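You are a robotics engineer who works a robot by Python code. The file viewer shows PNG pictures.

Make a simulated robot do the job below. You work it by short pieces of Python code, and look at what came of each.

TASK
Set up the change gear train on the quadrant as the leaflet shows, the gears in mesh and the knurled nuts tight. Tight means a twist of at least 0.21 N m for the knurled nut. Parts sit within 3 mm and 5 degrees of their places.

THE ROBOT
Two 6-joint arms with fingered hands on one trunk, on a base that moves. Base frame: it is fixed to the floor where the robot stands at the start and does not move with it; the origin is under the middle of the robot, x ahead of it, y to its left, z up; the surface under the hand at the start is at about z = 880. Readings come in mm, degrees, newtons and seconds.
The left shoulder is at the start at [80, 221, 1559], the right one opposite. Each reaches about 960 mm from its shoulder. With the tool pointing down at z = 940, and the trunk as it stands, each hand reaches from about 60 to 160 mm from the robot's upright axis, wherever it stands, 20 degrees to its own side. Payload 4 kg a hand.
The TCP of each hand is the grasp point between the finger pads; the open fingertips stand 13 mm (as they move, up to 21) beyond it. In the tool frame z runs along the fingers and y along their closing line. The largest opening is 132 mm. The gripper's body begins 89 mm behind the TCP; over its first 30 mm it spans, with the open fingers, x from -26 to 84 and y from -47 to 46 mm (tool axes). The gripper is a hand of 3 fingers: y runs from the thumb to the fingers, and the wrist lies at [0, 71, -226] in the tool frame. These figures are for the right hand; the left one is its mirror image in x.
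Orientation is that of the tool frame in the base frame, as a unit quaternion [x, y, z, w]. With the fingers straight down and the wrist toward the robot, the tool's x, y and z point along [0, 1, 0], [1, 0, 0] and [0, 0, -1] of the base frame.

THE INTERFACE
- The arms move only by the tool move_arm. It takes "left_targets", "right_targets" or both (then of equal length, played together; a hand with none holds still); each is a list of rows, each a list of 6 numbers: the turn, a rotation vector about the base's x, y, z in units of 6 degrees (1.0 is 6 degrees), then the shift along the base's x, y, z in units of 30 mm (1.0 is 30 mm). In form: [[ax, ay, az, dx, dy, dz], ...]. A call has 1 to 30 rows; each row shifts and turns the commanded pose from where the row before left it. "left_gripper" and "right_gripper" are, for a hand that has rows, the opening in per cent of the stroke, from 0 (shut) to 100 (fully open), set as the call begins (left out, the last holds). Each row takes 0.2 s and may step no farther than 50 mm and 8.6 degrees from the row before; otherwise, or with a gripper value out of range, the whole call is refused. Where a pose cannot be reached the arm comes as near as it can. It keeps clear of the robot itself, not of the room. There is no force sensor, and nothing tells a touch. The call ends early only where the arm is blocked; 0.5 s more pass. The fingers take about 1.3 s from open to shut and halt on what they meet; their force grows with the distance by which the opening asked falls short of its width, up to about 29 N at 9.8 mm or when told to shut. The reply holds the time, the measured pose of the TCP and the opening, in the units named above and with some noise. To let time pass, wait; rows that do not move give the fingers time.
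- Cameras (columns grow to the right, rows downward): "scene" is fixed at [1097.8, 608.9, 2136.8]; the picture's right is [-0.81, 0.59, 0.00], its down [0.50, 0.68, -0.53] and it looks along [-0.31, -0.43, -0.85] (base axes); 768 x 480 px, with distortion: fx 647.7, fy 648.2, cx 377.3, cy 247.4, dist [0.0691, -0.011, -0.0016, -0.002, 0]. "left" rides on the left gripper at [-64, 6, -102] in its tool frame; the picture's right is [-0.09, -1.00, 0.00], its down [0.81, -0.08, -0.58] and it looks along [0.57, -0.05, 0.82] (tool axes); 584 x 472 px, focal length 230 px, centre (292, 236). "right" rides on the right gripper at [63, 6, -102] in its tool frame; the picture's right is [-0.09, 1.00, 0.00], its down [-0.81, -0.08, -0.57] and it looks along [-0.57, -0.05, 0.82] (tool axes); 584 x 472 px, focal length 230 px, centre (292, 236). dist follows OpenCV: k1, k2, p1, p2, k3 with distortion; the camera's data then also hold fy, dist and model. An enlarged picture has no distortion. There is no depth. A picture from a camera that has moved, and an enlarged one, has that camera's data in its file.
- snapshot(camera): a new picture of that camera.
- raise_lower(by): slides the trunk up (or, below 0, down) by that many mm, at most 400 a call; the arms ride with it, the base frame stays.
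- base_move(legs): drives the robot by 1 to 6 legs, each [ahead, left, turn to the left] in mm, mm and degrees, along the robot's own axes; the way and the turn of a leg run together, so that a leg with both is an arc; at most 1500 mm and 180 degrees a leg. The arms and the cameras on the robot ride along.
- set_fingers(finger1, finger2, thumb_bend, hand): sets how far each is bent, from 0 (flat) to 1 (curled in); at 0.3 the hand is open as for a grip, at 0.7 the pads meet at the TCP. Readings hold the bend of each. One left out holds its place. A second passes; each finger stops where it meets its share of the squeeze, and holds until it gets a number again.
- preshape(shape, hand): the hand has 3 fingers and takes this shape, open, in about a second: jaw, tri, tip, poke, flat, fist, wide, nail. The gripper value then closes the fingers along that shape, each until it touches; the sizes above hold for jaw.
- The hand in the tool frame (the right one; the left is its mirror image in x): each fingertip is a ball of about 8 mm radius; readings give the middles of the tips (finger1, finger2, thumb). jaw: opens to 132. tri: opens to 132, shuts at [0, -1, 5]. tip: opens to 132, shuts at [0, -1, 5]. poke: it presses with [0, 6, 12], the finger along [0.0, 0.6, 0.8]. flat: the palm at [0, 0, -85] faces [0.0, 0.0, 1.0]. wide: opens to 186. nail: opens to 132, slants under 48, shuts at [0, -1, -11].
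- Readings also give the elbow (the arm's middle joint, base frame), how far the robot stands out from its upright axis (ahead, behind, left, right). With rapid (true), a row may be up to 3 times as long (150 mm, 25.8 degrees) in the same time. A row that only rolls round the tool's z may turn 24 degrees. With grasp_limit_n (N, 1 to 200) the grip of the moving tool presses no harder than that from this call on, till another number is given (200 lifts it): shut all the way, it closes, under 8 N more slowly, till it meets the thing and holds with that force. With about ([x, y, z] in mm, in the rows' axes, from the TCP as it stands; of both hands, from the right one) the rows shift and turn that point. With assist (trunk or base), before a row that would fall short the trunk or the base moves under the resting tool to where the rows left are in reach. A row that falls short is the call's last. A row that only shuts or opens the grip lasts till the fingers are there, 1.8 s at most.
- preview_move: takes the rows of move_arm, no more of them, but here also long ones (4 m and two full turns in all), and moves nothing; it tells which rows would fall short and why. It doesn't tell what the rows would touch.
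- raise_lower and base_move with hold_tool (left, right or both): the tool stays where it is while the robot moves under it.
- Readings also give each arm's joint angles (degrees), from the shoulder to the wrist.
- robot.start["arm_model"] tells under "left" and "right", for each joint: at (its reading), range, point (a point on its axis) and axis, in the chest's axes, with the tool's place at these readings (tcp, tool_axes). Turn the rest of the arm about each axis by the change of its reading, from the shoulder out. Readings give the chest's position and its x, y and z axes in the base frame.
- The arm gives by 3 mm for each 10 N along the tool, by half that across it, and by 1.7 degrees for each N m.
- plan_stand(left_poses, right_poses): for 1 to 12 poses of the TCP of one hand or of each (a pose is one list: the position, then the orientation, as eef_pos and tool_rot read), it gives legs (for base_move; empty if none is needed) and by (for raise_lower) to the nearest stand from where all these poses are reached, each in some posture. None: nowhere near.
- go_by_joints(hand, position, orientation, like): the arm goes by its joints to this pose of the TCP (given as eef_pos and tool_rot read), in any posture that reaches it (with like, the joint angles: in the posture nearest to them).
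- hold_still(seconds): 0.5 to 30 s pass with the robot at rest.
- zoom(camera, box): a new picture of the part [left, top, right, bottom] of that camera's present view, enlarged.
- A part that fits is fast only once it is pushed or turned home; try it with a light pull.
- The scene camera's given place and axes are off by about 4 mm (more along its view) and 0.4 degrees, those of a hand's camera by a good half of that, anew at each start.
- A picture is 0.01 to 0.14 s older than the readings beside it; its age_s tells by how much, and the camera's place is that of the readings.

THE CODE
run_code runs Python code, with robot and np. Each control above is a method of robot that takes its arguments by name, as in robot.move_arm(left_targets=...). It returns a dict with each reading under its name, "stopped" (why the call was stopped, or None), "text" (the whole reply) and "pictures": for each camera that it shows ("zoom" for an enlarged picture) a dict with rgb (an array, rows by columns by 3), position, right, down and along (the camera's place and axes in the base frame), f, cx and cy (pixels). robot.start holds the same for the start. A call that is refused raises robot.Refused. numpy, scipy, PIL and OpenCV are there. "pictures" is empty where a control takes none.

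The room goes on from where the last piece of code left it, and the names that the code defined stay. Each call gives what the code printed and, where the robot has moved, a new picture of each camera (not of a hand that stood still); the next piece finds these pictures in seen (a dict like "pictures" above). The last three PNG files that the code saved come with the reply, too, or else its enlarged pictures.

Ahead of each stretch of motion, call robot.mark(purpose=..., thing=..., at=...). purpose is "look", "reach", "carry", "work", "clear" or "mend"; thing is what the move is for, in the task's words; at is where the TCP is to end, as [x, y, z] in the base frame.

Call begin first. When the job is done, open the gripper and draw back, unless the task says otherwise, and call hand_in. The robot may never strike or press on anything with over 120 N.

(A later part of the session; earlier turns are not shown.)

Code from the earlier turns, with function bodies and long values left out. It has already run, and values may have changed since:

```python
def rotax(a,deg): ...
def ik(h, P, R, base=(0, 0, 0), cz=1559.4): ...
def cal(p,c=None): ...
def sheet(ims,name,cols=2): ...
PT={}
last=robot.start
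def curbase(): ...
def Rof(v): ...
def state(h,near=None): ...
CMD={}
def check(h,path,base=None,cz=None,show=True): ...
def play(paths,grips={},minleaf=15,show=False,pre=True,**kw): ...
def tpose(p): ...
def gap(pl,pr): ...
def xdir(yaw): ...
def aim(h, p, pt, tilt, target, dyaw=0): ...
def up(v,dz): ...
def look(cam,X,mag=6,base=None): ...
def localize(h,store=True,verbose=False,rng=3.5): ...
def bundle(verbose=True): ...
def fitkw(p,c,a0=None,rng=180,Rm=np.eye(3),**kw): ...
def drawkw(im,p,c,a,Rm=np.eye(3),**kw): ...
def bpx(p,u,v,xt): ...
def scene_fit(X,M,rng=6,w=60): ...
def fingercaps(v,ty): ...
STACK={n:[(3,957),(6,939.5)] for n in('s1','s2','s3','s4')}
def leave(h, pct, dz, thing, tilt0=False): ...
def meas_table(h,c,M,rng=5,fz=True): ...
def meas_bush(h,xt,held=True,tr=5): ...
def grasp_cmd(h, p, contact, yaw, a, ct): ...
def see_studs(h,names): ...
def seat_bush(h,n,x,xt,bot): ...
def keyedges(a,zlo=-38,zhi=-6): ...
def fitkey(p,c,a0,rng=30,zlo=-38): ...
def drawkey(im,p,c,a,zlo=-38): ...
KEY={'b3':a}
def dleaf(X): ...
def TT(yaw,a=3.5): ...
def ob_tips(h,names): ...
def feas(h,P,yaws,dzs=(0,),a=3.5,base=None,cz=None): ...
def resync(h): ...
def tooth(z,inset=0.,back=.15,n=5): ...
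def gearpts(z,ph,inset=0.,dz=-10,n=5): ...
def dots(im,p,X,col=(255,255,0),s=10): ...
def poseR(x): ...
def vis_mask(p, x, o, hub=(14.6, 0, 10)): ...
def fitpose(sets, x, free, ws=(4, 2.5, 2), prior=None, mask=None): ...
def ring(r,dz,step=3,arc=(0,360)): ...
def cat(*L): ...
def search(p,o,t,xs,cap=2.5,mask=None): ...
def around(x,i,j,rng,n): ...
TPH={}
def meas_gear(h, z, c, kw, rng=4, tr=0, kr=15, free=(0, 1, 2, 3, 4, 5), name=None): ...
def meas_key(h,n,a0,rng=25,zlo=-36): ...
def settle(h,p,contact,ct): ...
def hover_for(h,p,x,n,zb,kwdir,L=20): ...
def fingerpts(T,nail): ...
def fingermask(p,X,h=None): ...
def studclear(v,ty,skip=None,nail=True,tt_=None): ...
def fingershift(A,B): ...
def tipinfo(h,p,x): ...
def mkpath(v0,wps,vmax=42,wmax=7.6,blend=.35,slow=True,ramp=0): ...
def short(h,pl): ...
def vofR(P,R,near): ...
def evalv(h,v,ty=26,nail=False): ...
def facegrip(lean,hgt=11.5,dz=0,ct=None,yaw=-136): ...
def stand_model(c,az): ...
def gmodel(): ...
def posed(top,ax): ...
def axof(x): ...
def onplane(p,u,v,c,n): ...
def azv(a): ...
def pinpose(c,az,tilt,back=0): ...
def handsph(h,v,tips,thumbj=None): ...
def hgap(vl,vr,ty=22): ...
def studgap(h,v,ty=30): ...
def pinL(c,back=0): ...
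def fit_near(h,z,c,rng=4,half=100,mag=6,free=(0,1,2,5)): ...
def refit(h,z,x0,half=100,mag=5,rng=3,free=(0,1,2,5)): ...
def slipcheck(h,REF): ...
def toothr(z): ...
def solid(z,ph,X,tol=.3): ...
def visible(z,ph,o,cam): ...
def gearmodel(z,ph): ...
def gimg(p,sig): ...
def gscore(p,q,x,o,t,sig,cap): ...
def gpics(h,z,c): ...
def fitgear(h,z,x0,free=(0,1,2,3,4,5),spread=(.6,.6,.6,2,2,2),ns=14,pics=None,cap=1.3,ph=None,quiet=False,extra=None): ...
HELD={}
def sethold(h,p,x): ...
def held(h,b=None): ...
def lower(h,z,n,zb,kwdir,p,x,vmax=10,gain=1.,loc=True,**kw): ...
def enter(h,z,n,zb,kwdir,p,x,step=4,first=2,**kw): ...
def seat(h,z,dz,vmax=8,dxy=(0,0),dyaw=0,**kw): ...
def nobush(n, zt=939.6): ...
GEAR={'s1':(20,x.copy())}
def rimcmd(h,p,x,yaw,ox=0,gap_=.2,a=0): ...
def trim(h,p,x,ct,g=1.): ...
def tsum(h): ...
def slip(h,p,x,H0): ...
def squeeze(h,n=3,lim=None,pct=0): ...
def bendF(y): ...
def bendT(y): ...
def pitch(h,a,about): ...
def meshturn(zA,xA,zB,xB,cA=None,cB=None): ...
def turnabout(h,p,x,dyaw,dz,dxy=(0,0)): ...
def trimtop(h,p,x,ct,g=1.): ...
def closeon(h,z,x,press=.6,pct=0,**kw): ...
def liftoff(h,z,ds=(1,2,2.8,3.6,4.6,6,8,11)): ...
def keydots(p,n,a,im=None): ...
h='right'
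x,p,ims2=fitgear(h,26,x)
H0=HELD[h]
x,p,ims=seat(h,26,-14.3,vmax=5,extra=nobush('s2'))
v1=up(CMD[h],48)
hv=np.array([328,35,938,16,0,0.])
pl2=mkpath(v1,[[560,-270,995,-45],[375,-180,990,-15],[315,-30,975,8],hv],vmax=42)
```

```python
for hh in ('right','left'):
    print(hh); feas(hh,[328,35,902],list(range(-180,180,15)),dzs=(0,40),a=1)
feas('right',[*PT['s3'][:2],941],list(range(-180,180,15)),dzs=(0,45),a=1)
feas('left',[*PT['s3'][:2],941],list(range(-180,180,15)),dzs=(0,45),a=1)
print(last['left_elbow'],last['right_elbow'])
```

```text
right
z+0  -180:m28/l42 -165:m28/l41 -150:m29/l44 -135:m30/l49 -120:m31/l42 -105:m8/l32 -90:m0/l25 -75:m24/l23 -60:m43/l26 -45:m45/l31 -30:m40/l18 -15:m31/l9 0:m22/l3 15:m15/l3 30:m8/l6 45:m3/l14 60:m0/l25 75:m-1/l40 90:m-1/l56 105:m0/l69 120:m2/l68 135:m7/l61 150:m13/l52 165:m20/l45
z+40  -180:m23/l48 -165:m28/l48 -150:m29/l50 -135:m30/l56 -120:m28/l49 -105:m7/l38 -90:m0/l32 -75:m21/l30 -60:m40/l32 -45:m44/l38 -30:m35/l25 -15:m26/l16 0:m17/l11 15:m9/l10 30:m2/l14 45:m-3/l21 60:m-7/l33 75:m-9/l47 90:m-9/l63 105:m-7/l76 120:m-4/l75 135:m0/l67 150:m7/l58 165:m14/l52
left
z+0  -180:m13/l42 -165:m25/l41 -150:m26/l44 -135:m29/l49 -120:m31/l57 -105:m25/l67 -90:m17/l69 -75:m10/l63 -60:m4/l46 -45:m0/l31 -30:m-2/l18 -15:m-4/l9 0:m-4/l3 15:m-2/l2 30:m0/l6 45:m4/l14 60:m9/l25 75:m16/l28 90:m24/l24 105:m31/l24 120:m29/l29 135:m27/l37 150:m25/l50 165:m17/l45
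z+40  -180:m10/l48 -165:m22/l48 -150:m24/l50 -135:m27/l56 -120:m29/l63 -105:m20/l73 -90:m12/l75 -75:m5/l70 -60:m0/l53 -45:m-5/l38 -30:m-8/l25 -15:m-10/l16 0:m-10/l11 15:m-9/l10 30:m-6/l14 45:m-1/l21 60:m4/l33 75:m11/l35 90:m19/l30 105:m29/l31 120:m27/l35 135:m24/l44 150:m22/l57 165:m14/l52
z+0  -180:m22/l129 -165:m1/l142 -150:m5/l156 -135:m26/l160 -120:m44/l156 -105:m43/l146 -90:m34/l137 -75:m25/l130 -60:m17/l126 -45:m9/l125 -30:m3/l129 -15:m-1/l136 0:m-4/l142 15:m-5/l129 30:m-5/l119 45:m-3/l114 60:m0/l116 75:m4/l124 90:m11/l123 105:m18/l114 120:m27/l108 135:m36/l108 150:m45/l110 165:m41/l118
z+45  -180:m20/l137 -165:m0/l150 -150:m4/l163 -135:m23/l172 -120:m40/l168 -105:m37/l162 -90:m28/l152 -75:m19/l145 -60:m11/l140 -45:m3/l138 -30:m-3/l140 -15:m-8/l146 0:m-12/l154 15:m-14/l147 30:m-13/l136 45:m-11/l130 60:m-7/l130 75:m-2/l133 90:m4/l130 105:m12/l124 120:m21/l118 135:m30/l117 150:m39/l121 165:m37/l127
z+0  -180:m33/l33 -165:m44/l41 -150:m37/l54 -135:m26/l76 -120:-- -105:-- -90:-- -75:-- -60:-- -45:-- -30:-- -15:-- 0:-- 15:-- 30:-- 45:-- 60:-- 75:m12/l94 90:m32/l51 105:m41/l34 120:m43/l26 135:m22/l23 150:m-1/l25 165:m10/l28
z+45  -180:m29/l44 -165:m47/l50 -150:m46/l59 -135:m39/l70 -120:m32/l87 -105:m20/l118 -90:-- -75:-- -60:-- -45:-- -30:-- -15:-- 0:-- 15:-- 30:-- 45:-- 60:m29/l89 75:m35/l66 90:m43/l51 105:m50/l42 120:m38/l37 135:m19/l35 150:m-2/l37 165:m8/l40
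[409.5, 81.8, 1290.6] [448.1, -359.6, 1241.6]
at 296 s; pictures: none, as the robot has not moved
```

```python
ims=[]
for hh in ('right','left'):
    v=state(hh,CMD[hh][3]); R=Rof(v); b_,cz_=curbase(); S=ik(hh,v[:3],R,b_,cz_); q0=np.array(last[hh+'_joint angles']); s=min(S,key=lambda s:abs(s[0]-q0).sum()); W=s[4]; E=s[3]
    pz=look('scene',W,6 if hh=='right' else 4); im=pz['rgb'].copy(); q=cal(pz)
    a=(W-q['position']); a/=np.linalg.norm(a); e1=np.cross(a,[0,0,1]); e1/=np.linalg.norm(e1); e2=np.cross(a,e1); th=np.radians(np.arange(0,360,4))
    for rr,col in ((66,(255,0,0)),(50,(0,255,255))): im=dots(im,pz,W+rr*(np.cos(th)[:,None]*e1+np.sin(th)[:,None]*e2),col)
    ims.append(im); print(hh,W,E,q0)
sheet(ims,'a')
print(robot.start['arm_model']['right'])
```

```text
right [ 782.73 -323.71 1167.5 ] [ 448.13 -356.93 1240.69] [   9.4   18.6    0.    65.3   34.2 -103.    62.9]
left [ 752.85  130.16 1284.59] [ 411.84   84.88 1292.35] [  -7.5   32.8    0.    62.6  -36.6  -74.4 -111.3]
{'at': [1.95, 47.18, 0.0, 29.04, -1.39, -116.06, -2.11], 'range': [[-107.0, 107.0], [-66.0, 124.0], [0.0, 0.0], [2.0, 147.0], [-164.0, 164.0], [-115.0, 115.0], [-172.0, 172.0]], 'point': [[73.7, -220.7, 104.0], [74.1, -220.7, 0.4], [156.9, -223.6, -75.7], [375.6, -231.0, -225.5], [473.1, -234.3, -288.0], [699.0, -242.0, -342.6], [654.3, -242.0, -396.5]], 'axis': [[0.0038, -0.0001, -1.0], [-0.0341, -0.9994, -0.0001], [0.0, 0.0, 0.0], [-0.0341, -0.9994, -0.0001], [0.9715, -0.0331, -0.2346], [-0.0284, -0.9993, 0.0235], [-0.6381, 0.0, -0.7699]], 'slides': [False, False, False, False, False, False, False], 'tcp': [629.7, -242.0, -568.6], 'tool_axes': [[0.0, 1.0, 0.0], [1.0, 0.0, 0.006], [0.006, 0.0, -1.0]]}
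at 296 s; pictures: a.png
```

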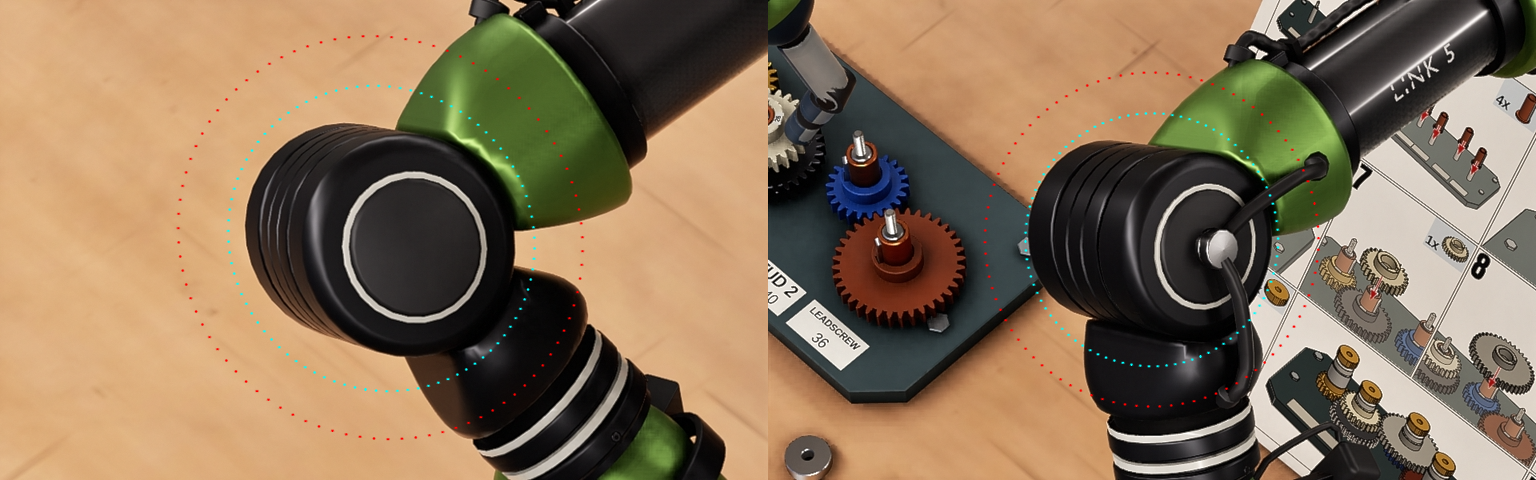

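```python
hv=np.array([326,35,934,22,0,0.])
pl2=mkpath(v1,[[600,-275,990,-62],[400,-215,965,-35],[310,-110,950,-5],[308,-10,942,16],hv],vmax=42)
check(h,pl2)
for L in ([790,200,1060,-108,0,-4],[755,226,1060,-100,0,0],[741,343,1060,-105,0,0],[741,343,1020,-105,0,0],[700,400,1060,-95,0,0]):
    L=np.array(L,float); o=check('left',[L],show=False)[0]
    print(L,o[2],o[3],gap([L],np.r_[pl2[-6:],[[328,35,902,24,0,0]]]))
```

```text
[ 724. -270.  988.  -56.    0.    0.] ([10.0, 14.0, 79.0, 37.0, -111.0, 69.0], 'margin 4 leaf 191')
[ 684. -271.  989.  -58.    0.    0.] ([10.0, 8.0, 88.0, 38.0, -111.0, 73.0], 'margin 4 leaf 171')
[ 644. -273.  989.  -60.    0.    0.] ([10.0, 1.0, 96.0, 39.0, -111.0, 75.0], 'margin 4 leaf 155')
[ 604. -271.  988.  -60.    0.    0.] ([9.0, -5.0, 102.0, 39.0, -111.0, 76.0], 'margin 4 leaf 141')
[ 565. -264.  985.  -57.    0.    0.] ([6.0, -10.0, 107.0, 39.0, -111.0, 76.0], 'margin 4 leaf 128')
[ 527. -253.  981.  -52.    0.    0.] ([3.0, -15.0, 110.0, 39.0, -110.0, 74.0], 'margin 5 leaf 112')
[ 489. -242.  976.  -47.    0.    0.] ([-2.0, -19.0, 113.0, 38.0, -109.0, 73.0], 'margin 6 leaf 98')
[ 451. -230.  971.  -42.    0.    0.] ([-9.0, -23.0, 115.0, 38.0, -107.0, 72.0], 'margin 8 leaf 74')
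[ 414. -215.  967.  -36.    0.    0.] ([-18.0, -26.0, 116.0, 38.0, -104.0, 73.0], 'margin 11 leaf 54')
[ 383. -193.  962.  -29.    0.    0.] ([-28.0, -26.0, 115.0, 39.0, -101.0, 76.0], 'margin 14 leaf 51')
[ 359. -168.  958.  -21.    0.    0.] ([-38.0, -24.0, 113.0, 39.0, -99.0, 78.0], 'margin 16 leaf 66')
[ 338. -142.  955.  -14.    0.    0.] ([-46.0, -21.0, 111.0, 39.0, -99.0, 79.0], 'margin 16 leaf 53')
[ 319. -116.  951.   -7.    0.    0.] ([-53.0, -18.0, 107.0, 39.0, -99.0, 79.0], 'margin 16 leaf 49')
[310. -85. 948.   0.   0.   0.] ([-57.0, -12.0, 103.0, 39.0, -101.0, 77.0], 'margin 14 leaf 47')
[309. -50. 945.   8.   0.   0.] ([-60.0, -6.0, 96.0, 38.0, -104.0, 73.0], 'margin 11 leaf 40')
[309. -15. 942.  15.   0.   0.] ([-62.0, 1.0, 89.0, 37.0, -107.0, 68.0], 'margin 8 leaf 34')
[321.  22. 936.  20.   0.   0.] ([-62.0, 8.0, 79.0, 35.0, -108.0, 62.0], 'margin 7 leaf 15')
[326.  35. 934.  22.   0.   0.] ([-62.0, 10.0, 75.0, 34.0, -108.0, 59.0], 'margin 7 leaf 8')
[ 790.  200. 1060. -108.    0.   -4.] 40.7718858089609 65.32309016603341 [112, 80, 46, 16, -5, -9, 19]
[ 755.  226. 1060. -100.    0.    0.] 33.35790844272577 61.589131107448395 [118, 85, 50, 18, -7, -12, 16]
[ 741.  343. 1060. -105.    0.    0.] 44.62729395335832 71.43092814928531 [169, 135, 100, 65, 33, 23, 47]
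[ 741.  343. 1020. -105.    0.    0.] 48.47869401355412 70.04966337832819 [172, 139, 102, 66, 34, 25, 49]
[ 700.  400. 1060.  -95.    0.    0.] 42.044335282323885 69.58673839189173 [187, 152, 116, 81, 46, 36, 58]
at 296 s; pictures: none, as the robot has not moved
```

```python
robot.mark(purpose='clear',thing='26-tooth gear',at=[float(a) for a in v1[:3]])
r=play({h:np.r_[[CMD[h]]*2,mkpath(CMD[h],[v1],vmax=25,slow=False)]},{h:32},pre=False)
hv=np.array([322,33,934,22,0,0.])
pl2=mkpath(v1,[[600,-275,990,-62],[400,-215,965,-35],[310,-110,950,-5],[306,-10,942,16],hv],vmax=42)
plL=mkpath(CMD['left'],[[741,343,1020,-105,0,0]],vmax=25); short('left',plL)
robot.mark(purpose='reach',thing='40-tooth gear',at=[328.,35.,902.])
r=play({h:pl2,'left':plL},{h:53})
x,p,ims=meas_gear(h,40,[328,35,900],136.5,rng=7,kr=20)
x,p,ims2=fitgear(h,40,x)
sheet(ims+ims2,'a')
pz=look('scene',[430,45,1150],5); sheet([pz['rgb']],'b')
```

```text
right t 298.3 cmd [ 746.01 -268.79  987.82  -54.73    0.      0.  ] err [-0.51 -0.11  1.48 -0.1   0.03 -0.11] open 44.0 cz 1585.5 tips [[11.5, 29.2, 5.1], [-12.1, 28.9, 4.9], [-0.5, -30.9, 3.2]]
8 rows; min margin 41 min leaf 63 gap 329
[ 724. -270.  988.  -56.    0.    0.] ([10.0, 14.0, 79.0, 37.0, -111.0, 69.0], 'margin 4 leaf 191')
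[ 684. -271.  989.  -58.    0.    0.] ([10.0, 8.0, 88.0, 38.0, -111.0, 73.0], 'margin 4 leaf 171')
[ 644. -273.  989.  -60.    0.    0.] ([10.0, 1.0, 96.0, 39.0, -111.0, 75.0], 'margin 4 leaf 155')
[ 605. -271.  988.  -60.    0.    0.] ([9.0, -5.0, 102.0, 39.0, -111.0, 76.0], 'margin 4 leaf 141')
[ 565. -264.  986.  -57.    0.    0.] ([7.0, -10.0, 107.0, 39.0, -111.0, 76.0], 'margin 4 leaf 128')
[ 527. -253.  981.  -52.    0.    0.] ([3.0, -15.0, 110.0, 39.0, -110.0, 74.0], 'margin 5 leaf 112')
[ 489. -242.  976.  -47.    0.    0.] ([-2.0, -19.0, 113.0, 38.0, -109.0, 73.0], 'margin 6 leaf 98')
[ 452. -230.  971.  -42.    0.    0.] ([-9.0, -23.0, 115.0, 38.0, -107.0, 72.0], 'margin 8 leaf 75')
[ 415. -215.  967.  -36.    0.    0.] ([-17.0, -26.0, 116.0, 38.0, -104.0, 73.0], 'margin 11 leaf 55')
[ 384. -193.  962.  -29.    0.    0.] ([-28.0, -26.0, 115.0, 39.0, -101.0, 76.0], 'margin 14 leaf 51')
[ 360. -169.  958.  -22.    0.    0.] ([-38.0, -24.0, 114.0, 39.0, -99.0, 78.0], 'margin 16 leaf 65')
[ 339. -143.  955.  -15.    0.    0.] ([-46.0, -22.0, 111.0, 39.0, -99.0, 79.0], 'margin 16 leaf 54')
[ 319. -117.  951.   -7.    0.    0.] ([-53.0, -18.0, 108.0, 39.0, -99.0, 79.0], 'margin 16 leaf 49')
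[310. -86. 948.  -0.   0.   0.] ([-57.0, -13.0, 103.0, 39.0, -101.0, 77.0], 'margin 14 leaf 48')
[308. -52. 945.   7.   0.   0.] ([-60.0, -6.0, 97.0, 38.0, -104.0, 73.0], 'margin 11 leaf 42')
[307. -18. 943.  14.   0.   0.] ([-62.0, 0.0, 89.0, 37.0, -107.0, 68.0], 'margin 8 leaf 36')
[317.  20. 936.  20.   0.   0.] ([-62.0, 7.0, 80.0, 35.0, -108.0, 62.0], 'margin 7 leaf 19')
[322.  33. 934.  22.   0.   0.] ([-62.0, 10.0, 76.0, 34.0, -108.0, 60.0], 'margin 7 leaf 12')
Traceback (most recent call last):
  File "code219", line 7, in <module>
    r=play({h:pl2,'left':plL},{h:53})
  File "code26", line 10, in play
    if lf<minleaf: check(h,pl); raise RuntimeError('leaflet clearance %.0f'%lf)
                                ^^^^^^^^^^^^^^^^^^^^^^^^^^^^^^^^^^^^^^^^^^^^^^^
RuntimeError: leaflet clearance 12
at 298 s; pictures: scene, right
```

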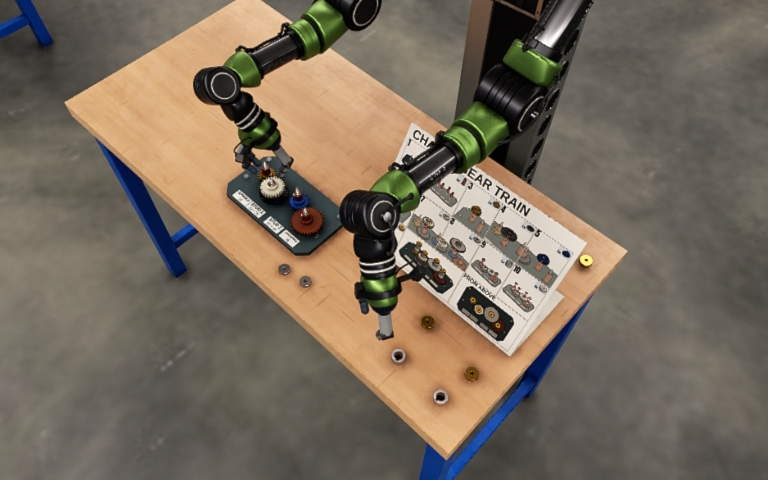

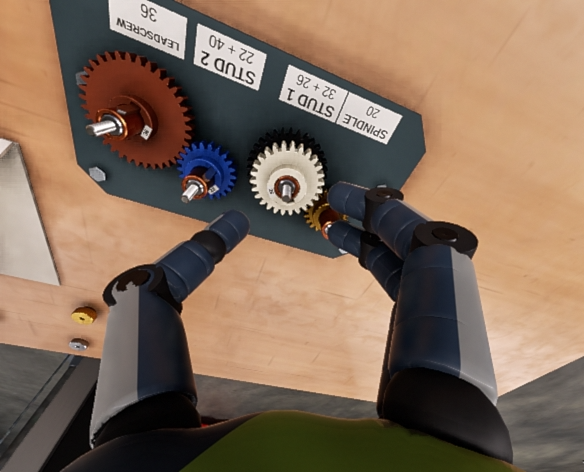

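```python
localize(h)
y_,_,_=fitgear(h,26,np.r_[PT['s2'][:2],938.5,0,0,-136.7],ns=6,extra=nobush('s2')); GEAR['s2u']=(26,y_)
hv=np.array([317,33,934,22,0,0.])
pl2=mkpath(v1,[[600,-275,990,-62],[400,-215,965,-35],[310,-110,950,-5],[304,-10,942,16],hv],vmax=42)
r=play({h:pl2,'left':plL},{h:53})
x,p,ims=meas_gear(h,40,[328,35,900],136.5,rng=7,kr=20)
x,p,ims2=fitgear(h,40,x)
sheet(ims+ims2,'a')
pz=look('scene',[430,45,1150],5); sheet([pz['rgb']],'b')
```

```text
localize right n 10 dv [ 0.98 -0.25  0.55  0.01 -0.05  0.08] px {'l0a': 0.5, 'l1a': 0.2, 'l1b': 0.4, 'l2a': 0.2, 'l2b': 0.1, 'l2c': 0.1, 'l2d': 0.2, 'l4c': 0.2, 'l4d': 0.9, 'l4a': 0.4}
gear 26 top [ 744.   -269.39  938.97] tilt [-0.1  -0.21] kw -136.47 bottom [ 744.08 -269.42  918.97] score 0.78 alts [(np.float64(0.781), 0.1), (np.float64(0.781), 0.1), (np.float64(0.781), 0.1)]
   tool top [-1.55 -1.72 51.7 ] axis [-0.19 -0.07] kw-yaw -81.59 TCP [ 746.24 -269.77  990.67]
right t 302.5 cmd [317.  33. 934.  22.   0.   0.] err [-3.3  -2.1   0.4   0.02 -0.22 -0.13] open 68.9 cz 1585.7 tips [[11.5, 43.3, 5.0], [-11.9, 42.2, 5.2], [-0.8, -44.0, 4.4]]
left t 302.5 cmd [ 741.  343. 1020. -105.    0.   -0.] err [ 0.2   0.3   1.   -0.17  0.08 -0.24] open 38.3 cz 1585.7 tips [[-11.6, 27.4, 4.9], [12.1, 28.2, 5.5], [-0.6, -29.1, 4.9]]
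gear 40 top [329.75  35.14 900.85] tilt [0.19 0.29] keyway 136.50 (seen 136.50 q3.2) tooth-phase 5.11/5.11 bottom [329.65  35.21 880.85] 171/0.29 410/0.27 tool [-2.06 15.96 35.32] TCP [314.2   31.28 936.2 ]
gear 40 top [329.75  35.19 901.07] tilt [0.18 0.18] kw 136.51 bottom [329.69  35.25 881.07] score 0.79 alts [(np.float64(0.789), 0.0), (np.float64(0.789), 0.1), (np.float64(0.789), 0.1)]
   tool top [-2.01 15.97 35.1 ] axis [-0.49 -0.02] kw-yaw 114.62 TCP [314.2   31.28 936.2 ]
at 302 s; pictures: scene, right, left, a.png, b.png
```

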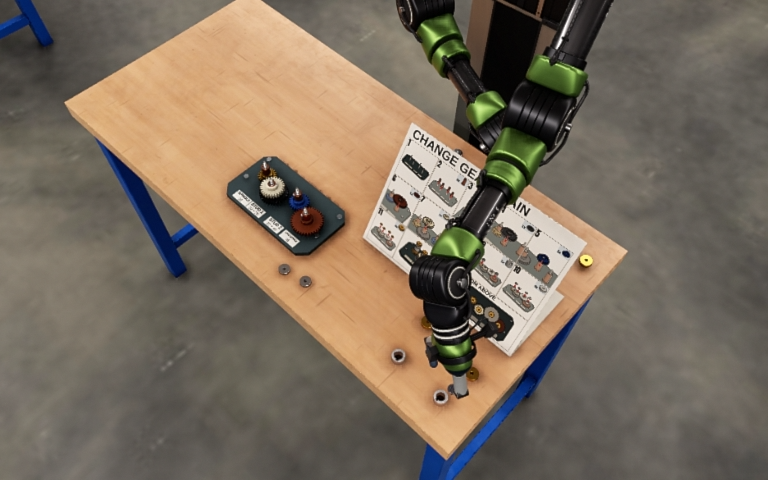

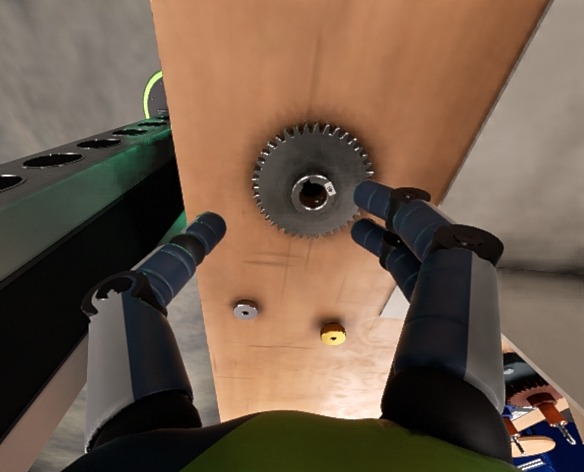

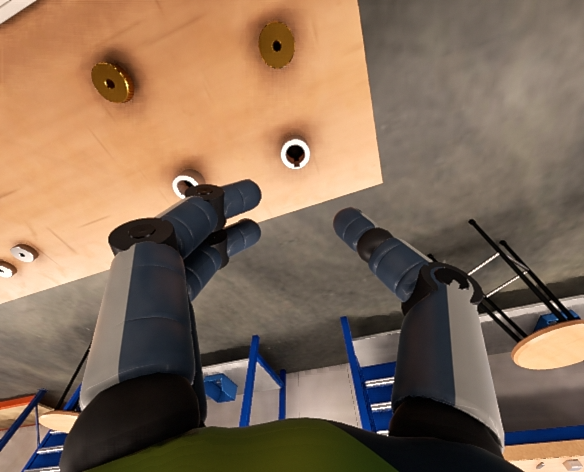

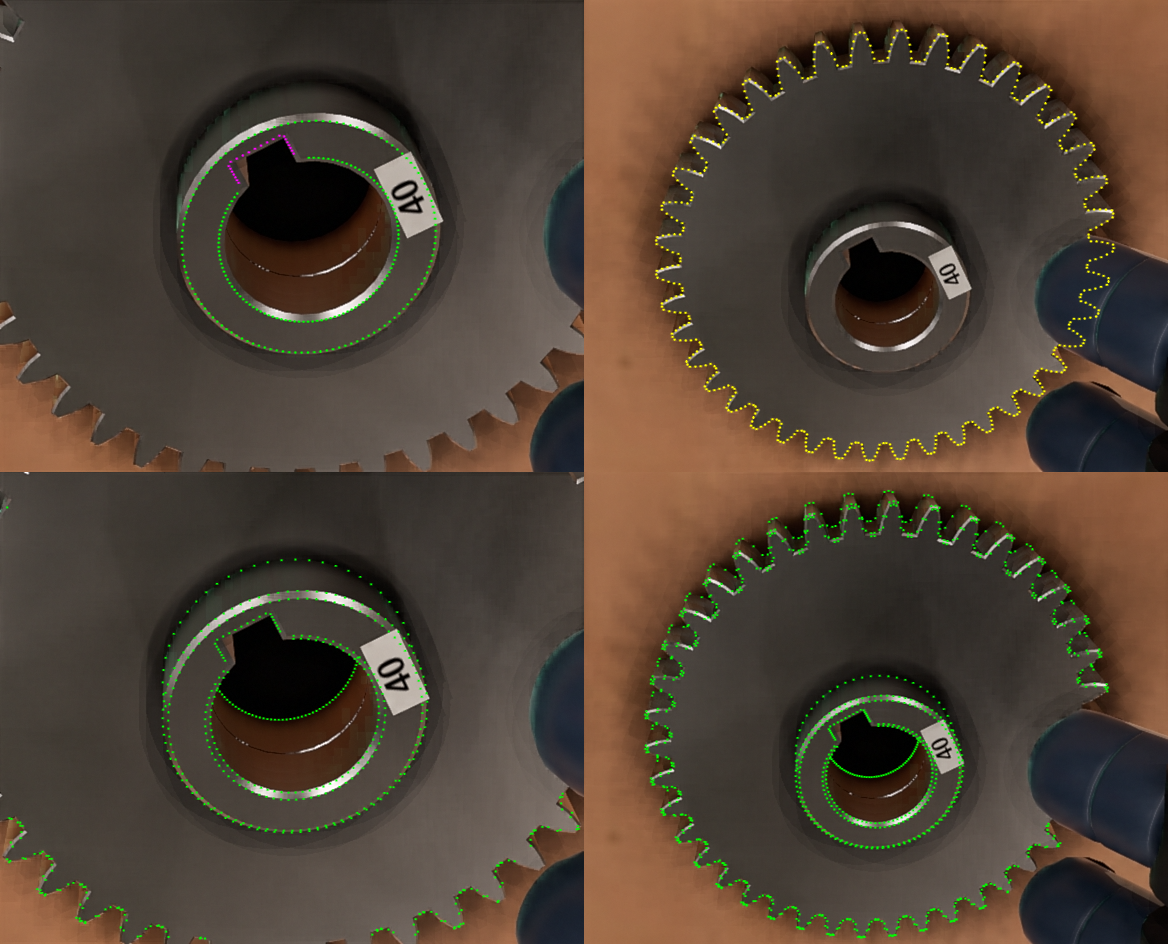

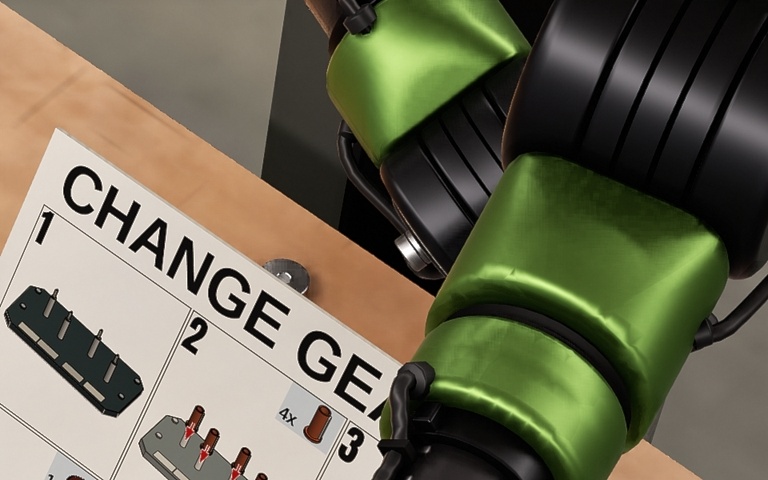

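```python
def j6axis(hh,v):
    R=Rof(v); b_,cz_=curbase(); S=ik(hh,v[:3],R,b_,cz_); s=max(S,key=lambda s:s[1]); q,mg,Sh,E,W=s
    hz=(W-Sh)*[1,1,0]; ax=np.cross(hz,[0,0,1.]); ax/=np.linalg.norm(ax); fd=rotax(ax,6.1)@(W-E); fd/=np.linalg.norm(fd)
    j7=R@np.array([0,-0.638,0.77]); a=np.cross(fd,j7); a/=np.linalg.norm(a); return W,a
W,a=j6axis(h,state(h,22)); a*=np.sign(a[0]); print(W,a)
im=pz['rgb'].copy(); im=dots(im,pz,W+np.arange(0,71,10)[:,None]*a,(255,0,0)); im=dots(im,pz,np.array([[490,-85,1140]])+np.linspace(0,.5,30)[:,None]*np.array([418-490,415,2]),(0,0,255)); sheet([im],'b')
for yw in (15,24,33):
  for z_ in (903,920,934):
    W,a=j6axis(h,np.array([330,35,z_,yw,0,0.])); a*=np.sign(a[0]); print(yw,z_,dleaf(np.array([W,W+45*a,W+55*a])).round(0))
th=x[5]+TPH[40]+9*np.arange(-16,12)+4.5; print('thumb over gap at yaw',[round(t-180,1) for t in th if 5<t-180<40])
```

```text
[ 378.71   58.27 1160.02] [ 0.81 -0.2  -0.55]
15 903 [63. 27. 20.]
15 920 [66. 30. 22.]
15 934 [69. 32. 24.]
24 903 [65. 28. 20.]
24 920 [68. 30. 22.]
24 934 [70. 32. 24.]
33 903 [68. 30. 22.]
33 920 [71. 33. 24.]
33 934 [74. 35. 26.]
thumb over gap at yaw [np.float64(11.1), np.float64(20.1), np.float64(29.1), np.float64(38.1)]
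at 302 s; pictures: b.png
```

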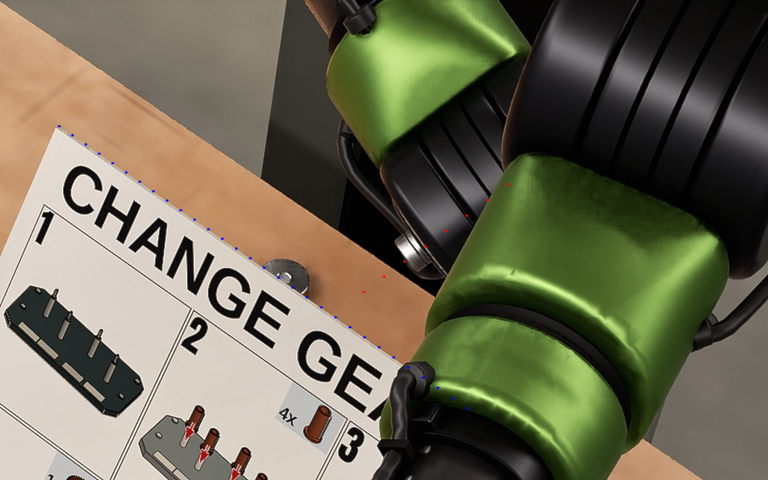

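```python
v=grasp_cmd(h,p,x[:3],20.1,.9,[-.6,-.3,3.6])
v[:2]+=-.5*np.array([3.3,2.1])*.5   # part of the present lag goes when moving the other way
r=play({h:mkpath(CMD[h],[v+[0,0,12,0,0,0],v],vmax=12,wmax=7)},pre=False,minleaf=-5)
x,p,ims=fitgear(h,40,x,ns=8); tipinfo(h,p,x); sheet(ims,'a')
```

```text
right t 304.3 cmd [331.75  37.03 902.48  20.1    0.31  -0.85] err [-2.55  0.67  0.72  0.1  -0.07 -0.02] open 68.9 cz 1585.7 tips [[11.5, 43.3, 5.0], [-11.9, 42.2, 5.2], [-0.8, -44.0, 4.4]]
gear 40 top [329.35  35.22 900.73] tilt [-0.03  0.09] kw 136.58 bottom [329.31  35.21 880.73] score 0.77 alts [(np.float64(0.773), 0.0), (np.float64(0.773), 0.0), (np.float64(0.773), 0.0)]
   tool top [-2.17 -0.82  2.81] axis [-0.29  0.94] kw-yaw 116.29 TCP [329.32  37.54 903.55]
tips below top [1.5 1.6 2.3] radius [46.2 44.1 43.2]
at 304 s; pictures: scene, right, a.png
```

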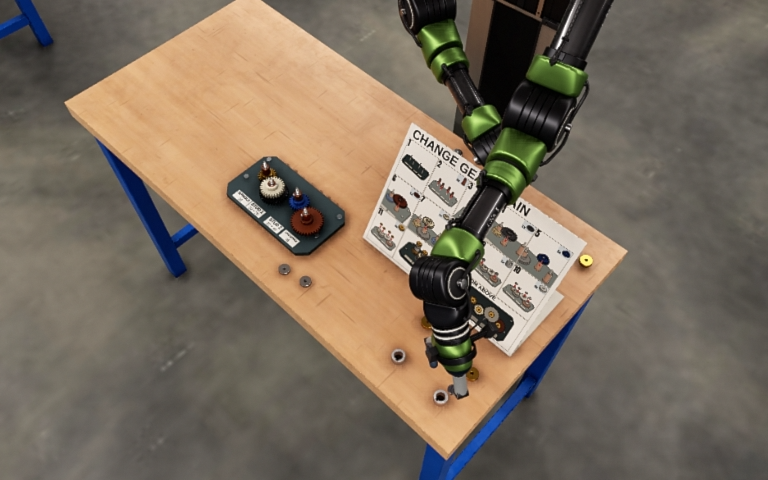

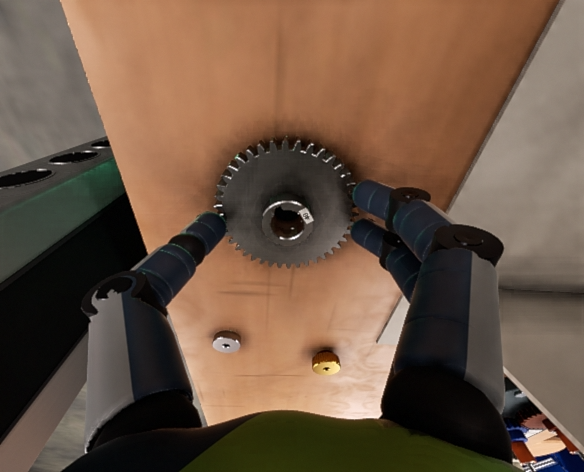

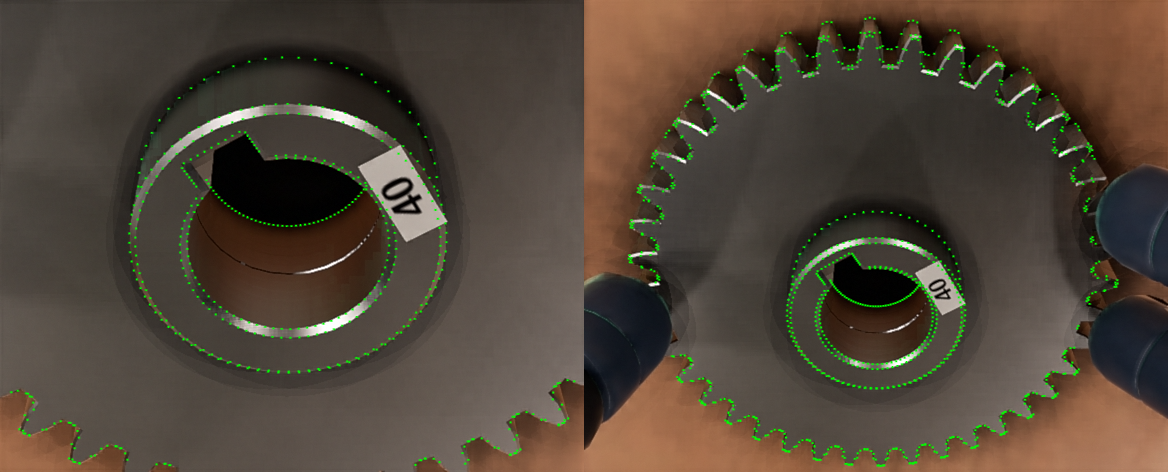

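```python
P,R=tpose(p); d=x[:3]-(P+R@np.array([-.6,-.2,2.4])); print(d)
r=play({h:np.array([CMD[h]+np.r_[d*[1,1,1],0,0,0]])},pre=False,minleaf=-5)
x,p,ims=fitgear(h,40,x,ns=8); tipinfo(h,p,x); sheet(ims,'a')
```

```text
[-0.04 -1.68 -0.41]
right t 304.9 cmd [331.72  35.35 902.07  20.1    0.31  -0.85] err [-2.22 -1.25  0.13  0.1  -0.07 -0.02] open 70.1 cz 1586.6 tips [[11.5, 43.3, 5.0], [-11.9, 42.2, 5.2], [-0.8, -44.0, 4.4]]
gear 40 top [330.67  36.47 900.22] tilt [0.05 0.16] kw 136.62 bottom [330.61  36.49 880.22] score 0.78 alts [(np.float64(0.777), 0.0), (np.float64(0.777), 0.0), (np.float64(0.777), 0.0)]
   tool top [-0.04 -0.04  2.28] axis [-0.43  0.93] kw-yaw 116.35 TCP [330.65  36.52 902.5 ]
tips below top [2.1 2.1 2.8] radius [44.9 43.9 43.9]
at 305 s; pictures: scene, a.png
```

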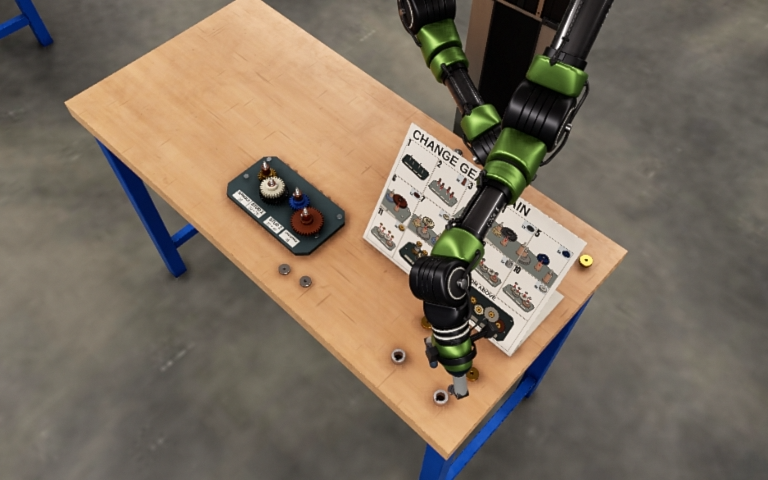

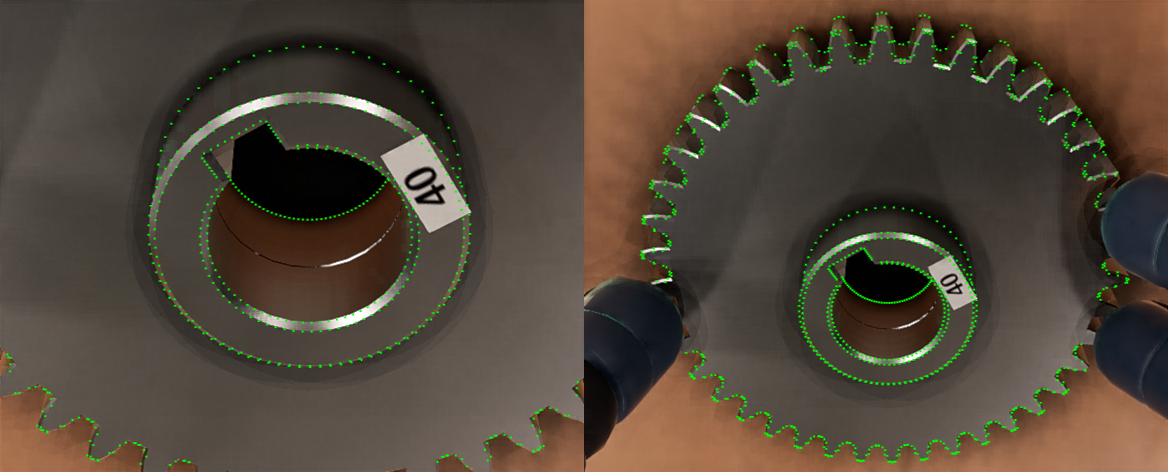

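```python
x,p,ims=closeon(h,40,x,press=.8,minleaf=-5); sheet(ims,'a')
```

```text
right t 306.1 cmd [331.72  35.35 901.27  20.1    0.31  -0.85] err [-0.32 -0.85  1.23  0.1   0.02 -0.08] open 61.5 cz 1586.6 tips [[11.9, 38.9, 4.6], [-11.8, 38.9, 5.8], [0.6, -38.8, 4.2]]
sum 77.7
gear 40 top [330.26  35.48 900.14] tilt [0.2  0.12] kw 136.39 bottom [330.22  35.55 880.14] score 0.77 alts [(np.float64(0.771), 0.0), (np.float64(0.771), 0.0), (np.float64(0.771), 0.0)]
   tool top [ 0.22 -0.75  2.42] axis [-0.45  0.96] kw-yaw 116.28 TCP [331.    35.53 902.57]
tips below top [1.6 2.6 2.4] radius [41.4 41.5 38. ]
at 306 s; pictures: scene, right, a.png
```

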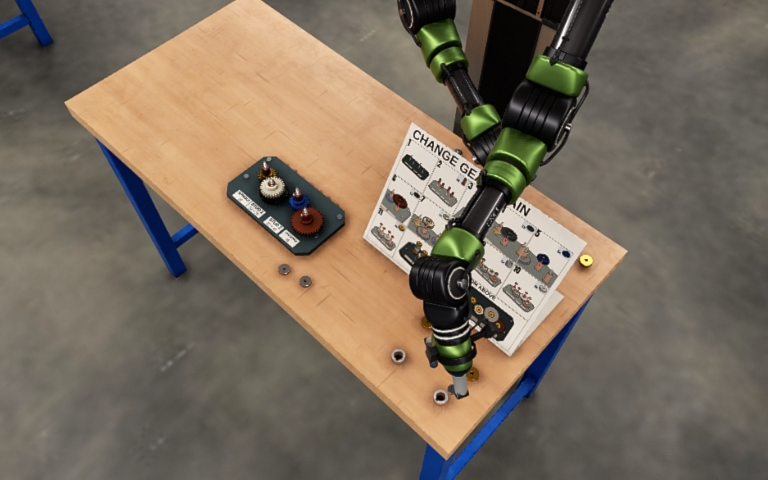

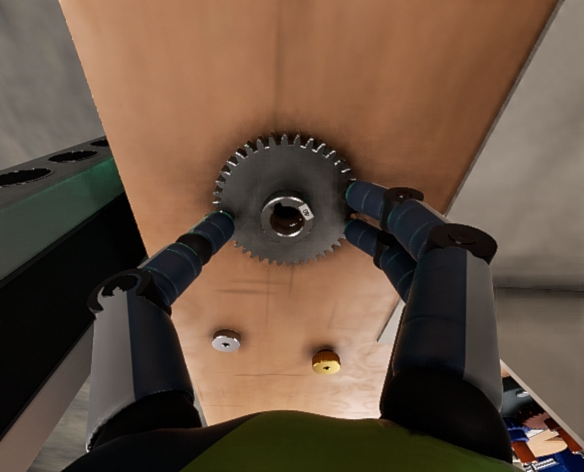

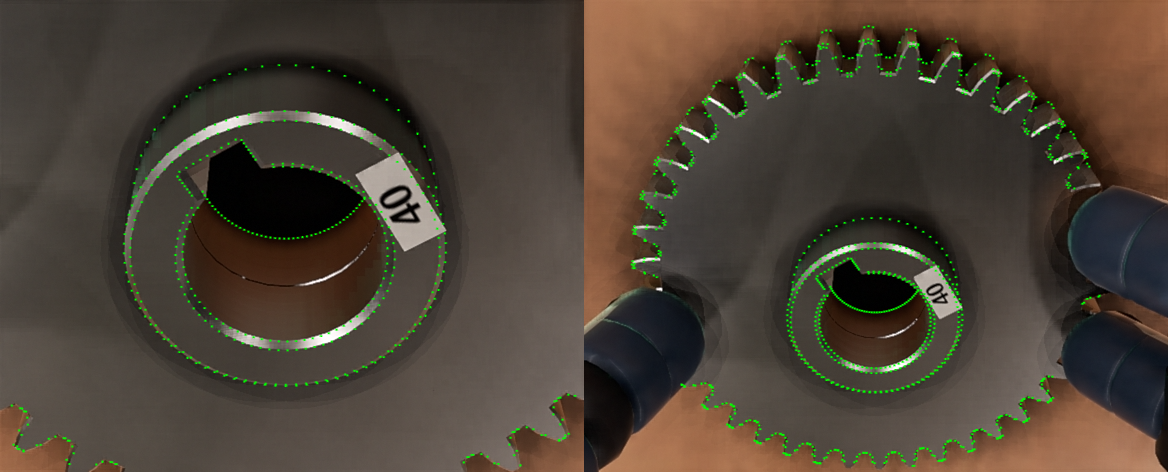

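```python
robot.mark(purpose='carry',thing='40-tooth gear',at=[float(PT['s3'][0]),float(PT['s3'][1]),941.])
H0=HELD[h]
pl=np.array([CMD[h]+[dx,0,dz,0,0,0] for dx,dz in((0,1),(0,2),(0,3),(0,4),(0,5.2),(-.5,7),(-1.5,9.5),(-3,12))])
r=play({h:pl},pre=False,minleaf=-5)
x,p,ims=fitgear(h,40,held(h),ns=12,spread=(1,1,2,2,2,1)); tipinfo(h,p,x); slip(h,p,x,H0); sheet(ims,'a')
```

```text
right t 308.4 cmd [328.72  35.35 913.27  20.1    0.31  -0.85] err [-1.02  0.95 -0.97  0.1  -0.14 -0.11] open 61.5 cz 1586.6 tips [[11.9, 38.9, 4.6], [-11.8, 38.9, 5.8], [0.6, -38.8, 4.2]]
gear 40 top [327.04  36.04 910.85] tilt [0.08 0.11] kw 136.54 bottom [327.    36.07 890.85] score 0.79 alts [(np.float64(0.79), 0.0), (np.float64(0.79), 0.0), (np.float64(0.79), 0.1)]
   tool top [ 0.17 -0.54  2.61] axis [-0.43  0.95] kw-yaw 116.36 TCP [327.57  36.07 913.48]
tips below top [1.4 2.4 2.2] radius [41.2 41.3 38.2]
slip [-0.05  0.21  0.19] [-0.01 -0.02 -0.08] sum 77.7 61.5
at 308 s; pictures: scene, right, a.png
```

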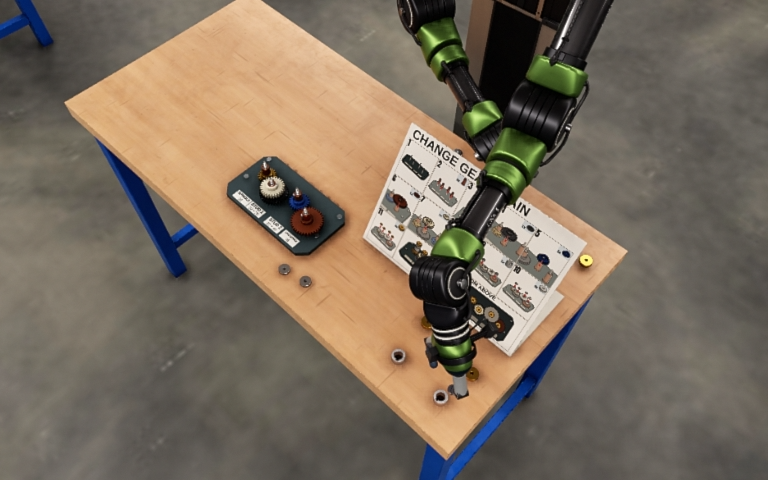

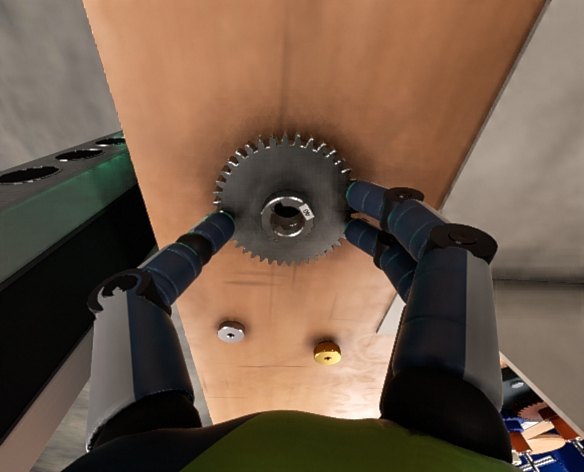

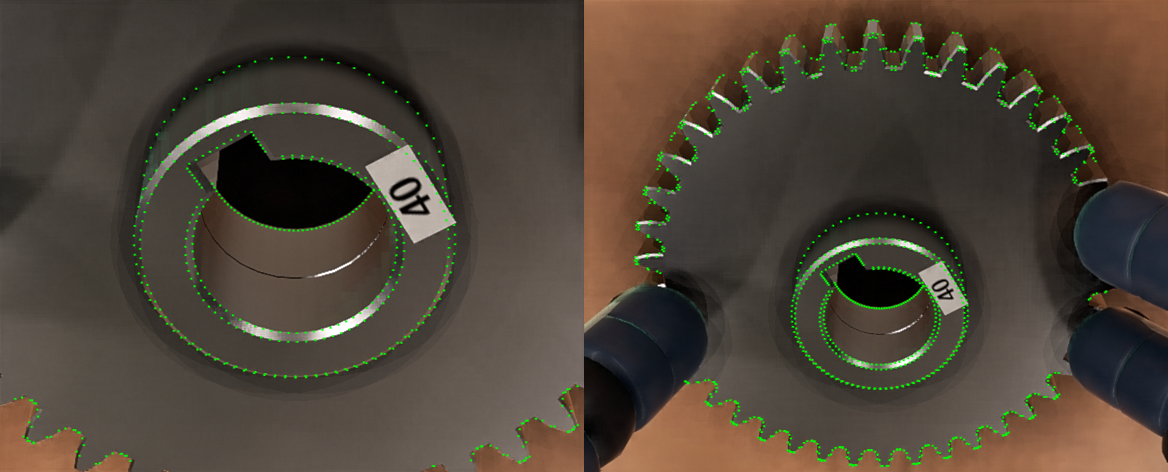

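```python
sethold(h,p,x); H0=HELD[h]
def lvl(yw,a=.9): return -a*xdir(yw)[:2]
W_=[[310,-10,930,14],[318,-110,933,-10],[400,-215,935,-52],[500,-245,938,-88]]
pl=mkpath(CMD[h],[np.r_[w,lvl(w[3])] for w in W_],vmax=25,wmax=6.5,ramp=2); check(h,pl[::2]); short(h,pl)
r=play({h:pl},minleaf=0)
x,p,ims=fitgear(h,40,held(h),ns=8); slip(h,p,x,H0); sheet(ims,'a')
```

```text
[326.  28. 916.  19.   0.  -1.] ([-62.0, 9.0, 74.0, 34.0, -104.0, 60.0], 'margin 11 leaf 9')
[312.  -9. 928.  14.   0.  -1.] ([-62.0, 2.0, 85.0, 36.0, -104.0, 67.0], 'margin 11 leaf 30')
[314. -59. 931.   2.   0.  -1.] ([-59.0, -8.0, 96.0, 38.0, -100.0, 74.0], 'margin 15 leaf 38')
[ 322. -107.  933.  -10.   -0.   -1.] ([-54.0, -16.0, 104.0, 39.0, -94.0, 80.0], 'margin 21 leaf 44')
[ 344. -143.  934.  -23.   -0.   -1.] ([-45.0, -22.0, 108.0, 39.0, -91.0, 83.0], 'margin 24 leaf 55')
[ 369. -175.  934.  -36.   -1.   -1.] ([-35.0, -26.0, 111.0, 39.0, -88.0, 83.0], 'margin 27 leaf 46')
[ 396. -205.  935.  -49.   -1.   -1.] ([-23.0, -29.0, 112.0, 39.0, -87.0, 84.0], 'margin 28 leaf 55')
[ 428. -223.  936.  -62.   -1.   -0.] ([-13.0, -29.0, 112.0, 40.0, -85.0, 86.0], 'margin 30 leaf 84')
[ 464. -234.  937.  -75.   -1.   -0.] ([-6.0, -27.0, 111.0, 40.0, -82.0, 91.0], 'margin 33 leaf 81')
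[ 494. -243.  938.  -86.   -1.   -0.] ([-1.0, -25.0, 110.0, 39.0, -79.0, 97.0], 'margin 36 leaf 90')
20 rows; min margin 11 min leaf 9 gap 46
right t 313.6 cmd [ 500.   -245.    938.    -88.     -0.9    -0.03] err [-1.1  -2.5  -1.8   0.06 -0.13  0.01] open 61.5 cz 1585.5 tips [[11.9, 38.9, 4.6], [-11.8, 38.9, 5.8], [0.6, -38.8, 4.2]]
gear 40 top [ 497.78 -244.78  934.11] tilt [-0.1  -0.14] kw 28.45 bottom [ 497.83 -244.81  914.11] score 0.82 alts [(np.float64(0.818), 0.0), (np.float64(0.818), 0.0), (np.float64(0.818), 0.0)]
   tool top [ 0.27 -0.53  3.29] axis [-0.13  1.  ] kw-yaw 116.39 TCP [ 497.53 -245.25  937.4 ]
slip [0.1  0.02 0.67] [ 0.04 -0.3  -0.03] sum 77.7 61.5
at 314 s; pictures: scene, right, a.png
```

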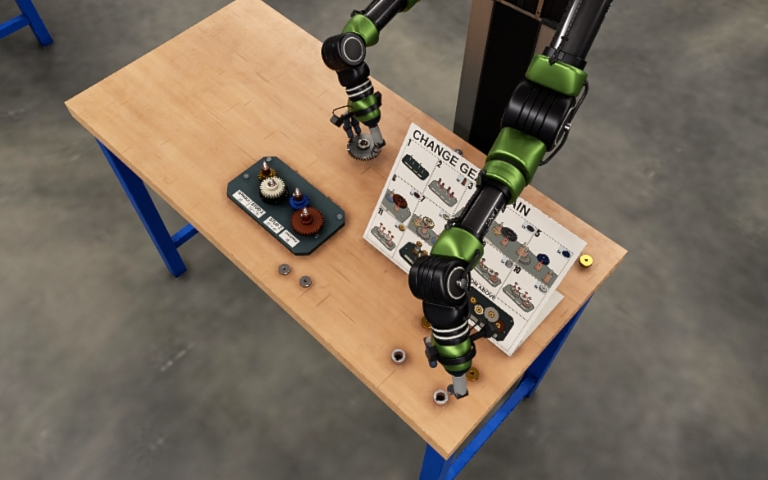

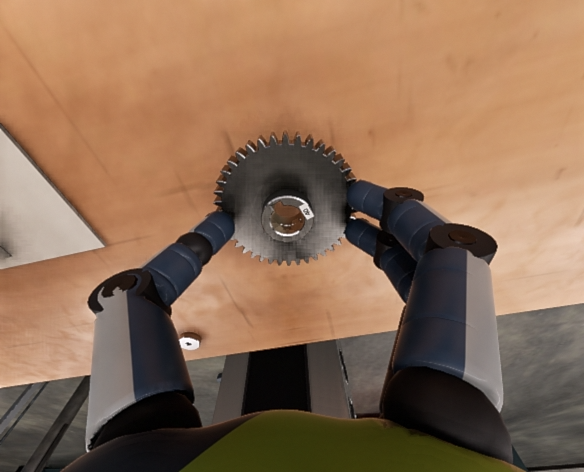

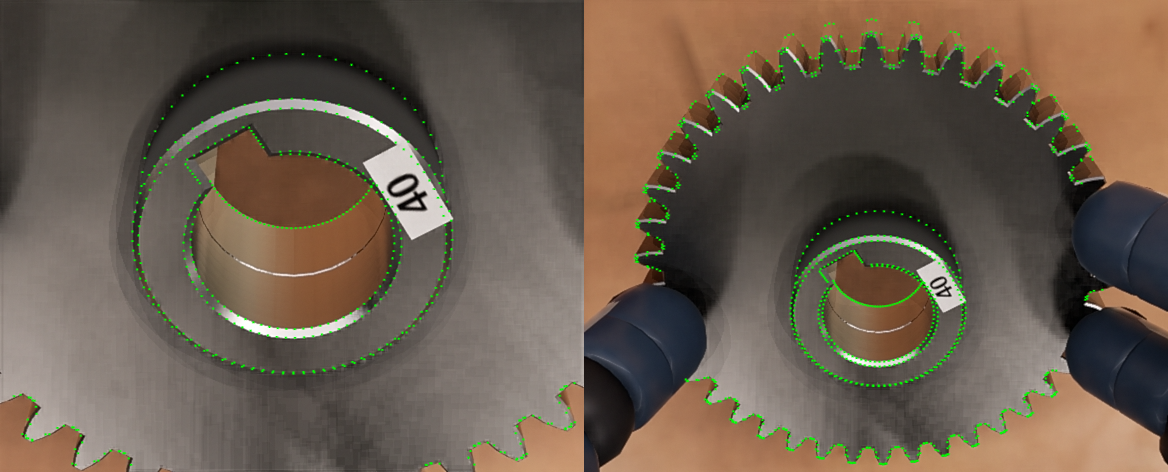

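```python
sethold(h,p,x); H0=HELD[h]
v=aim(h,p,x[:3],x[3:5],[530,-240,900.2],-12)
robot.mark(purpose='mend',thing='40-tooth gear',at=[float(a) for a in v[:3]])
pl=np.array([CMD[h]+(v-CMD[h])*np.array([a,a,b,a,a,a]) for a,b in((.15,.15),(.45,.42),(.78,.7),(.97,.88),(1,.96),(1,1))])
r=play({h:pl},pre=False)
x,p,ims=fitgear(h,40,held(h),ns=8); slip(h,p,x,H0); tipinfo(h,p,x); sheet(ims,'a')
```

```text
right t 315.1 cmd [ 532.13 -240.17  904.09 -100.     -0.76    0.27] err [-0.23 -0.43 -0.79 -0.1  -0.14 -0.08] open 61.5 cz 1585.5 tips [[11.9, 38.9, 4.6], [-11.8, 38.9, 5.8], [0.6, -38.8, 4.2]]
gear 40 top [ 530.47 -239.46  899.73] tilt [0.15 0.2 ] kw 16.35 bottom [ 530.4  -239.4   879.73] score 0.83 alts [(np.float64(0.835), 0.0), (np.float64(0.835), 0.0), (np.float64(0.835), 0.0)]
   tool top [ 0.28 -0.54  3.28] axis [-0.04  0.95] kw-yaw 116.41 TCP [ 530.13 -239.89  903.02]
slip [ 0.01 -0.01 -0.  ] [-0.05 -0.09 -0.02] sum 77.7 61.5
tips below top [0.7 1.9 1.6] radius [41.1 41.3 38.2]
at 315 s; pictures: scene, right, a.png
```

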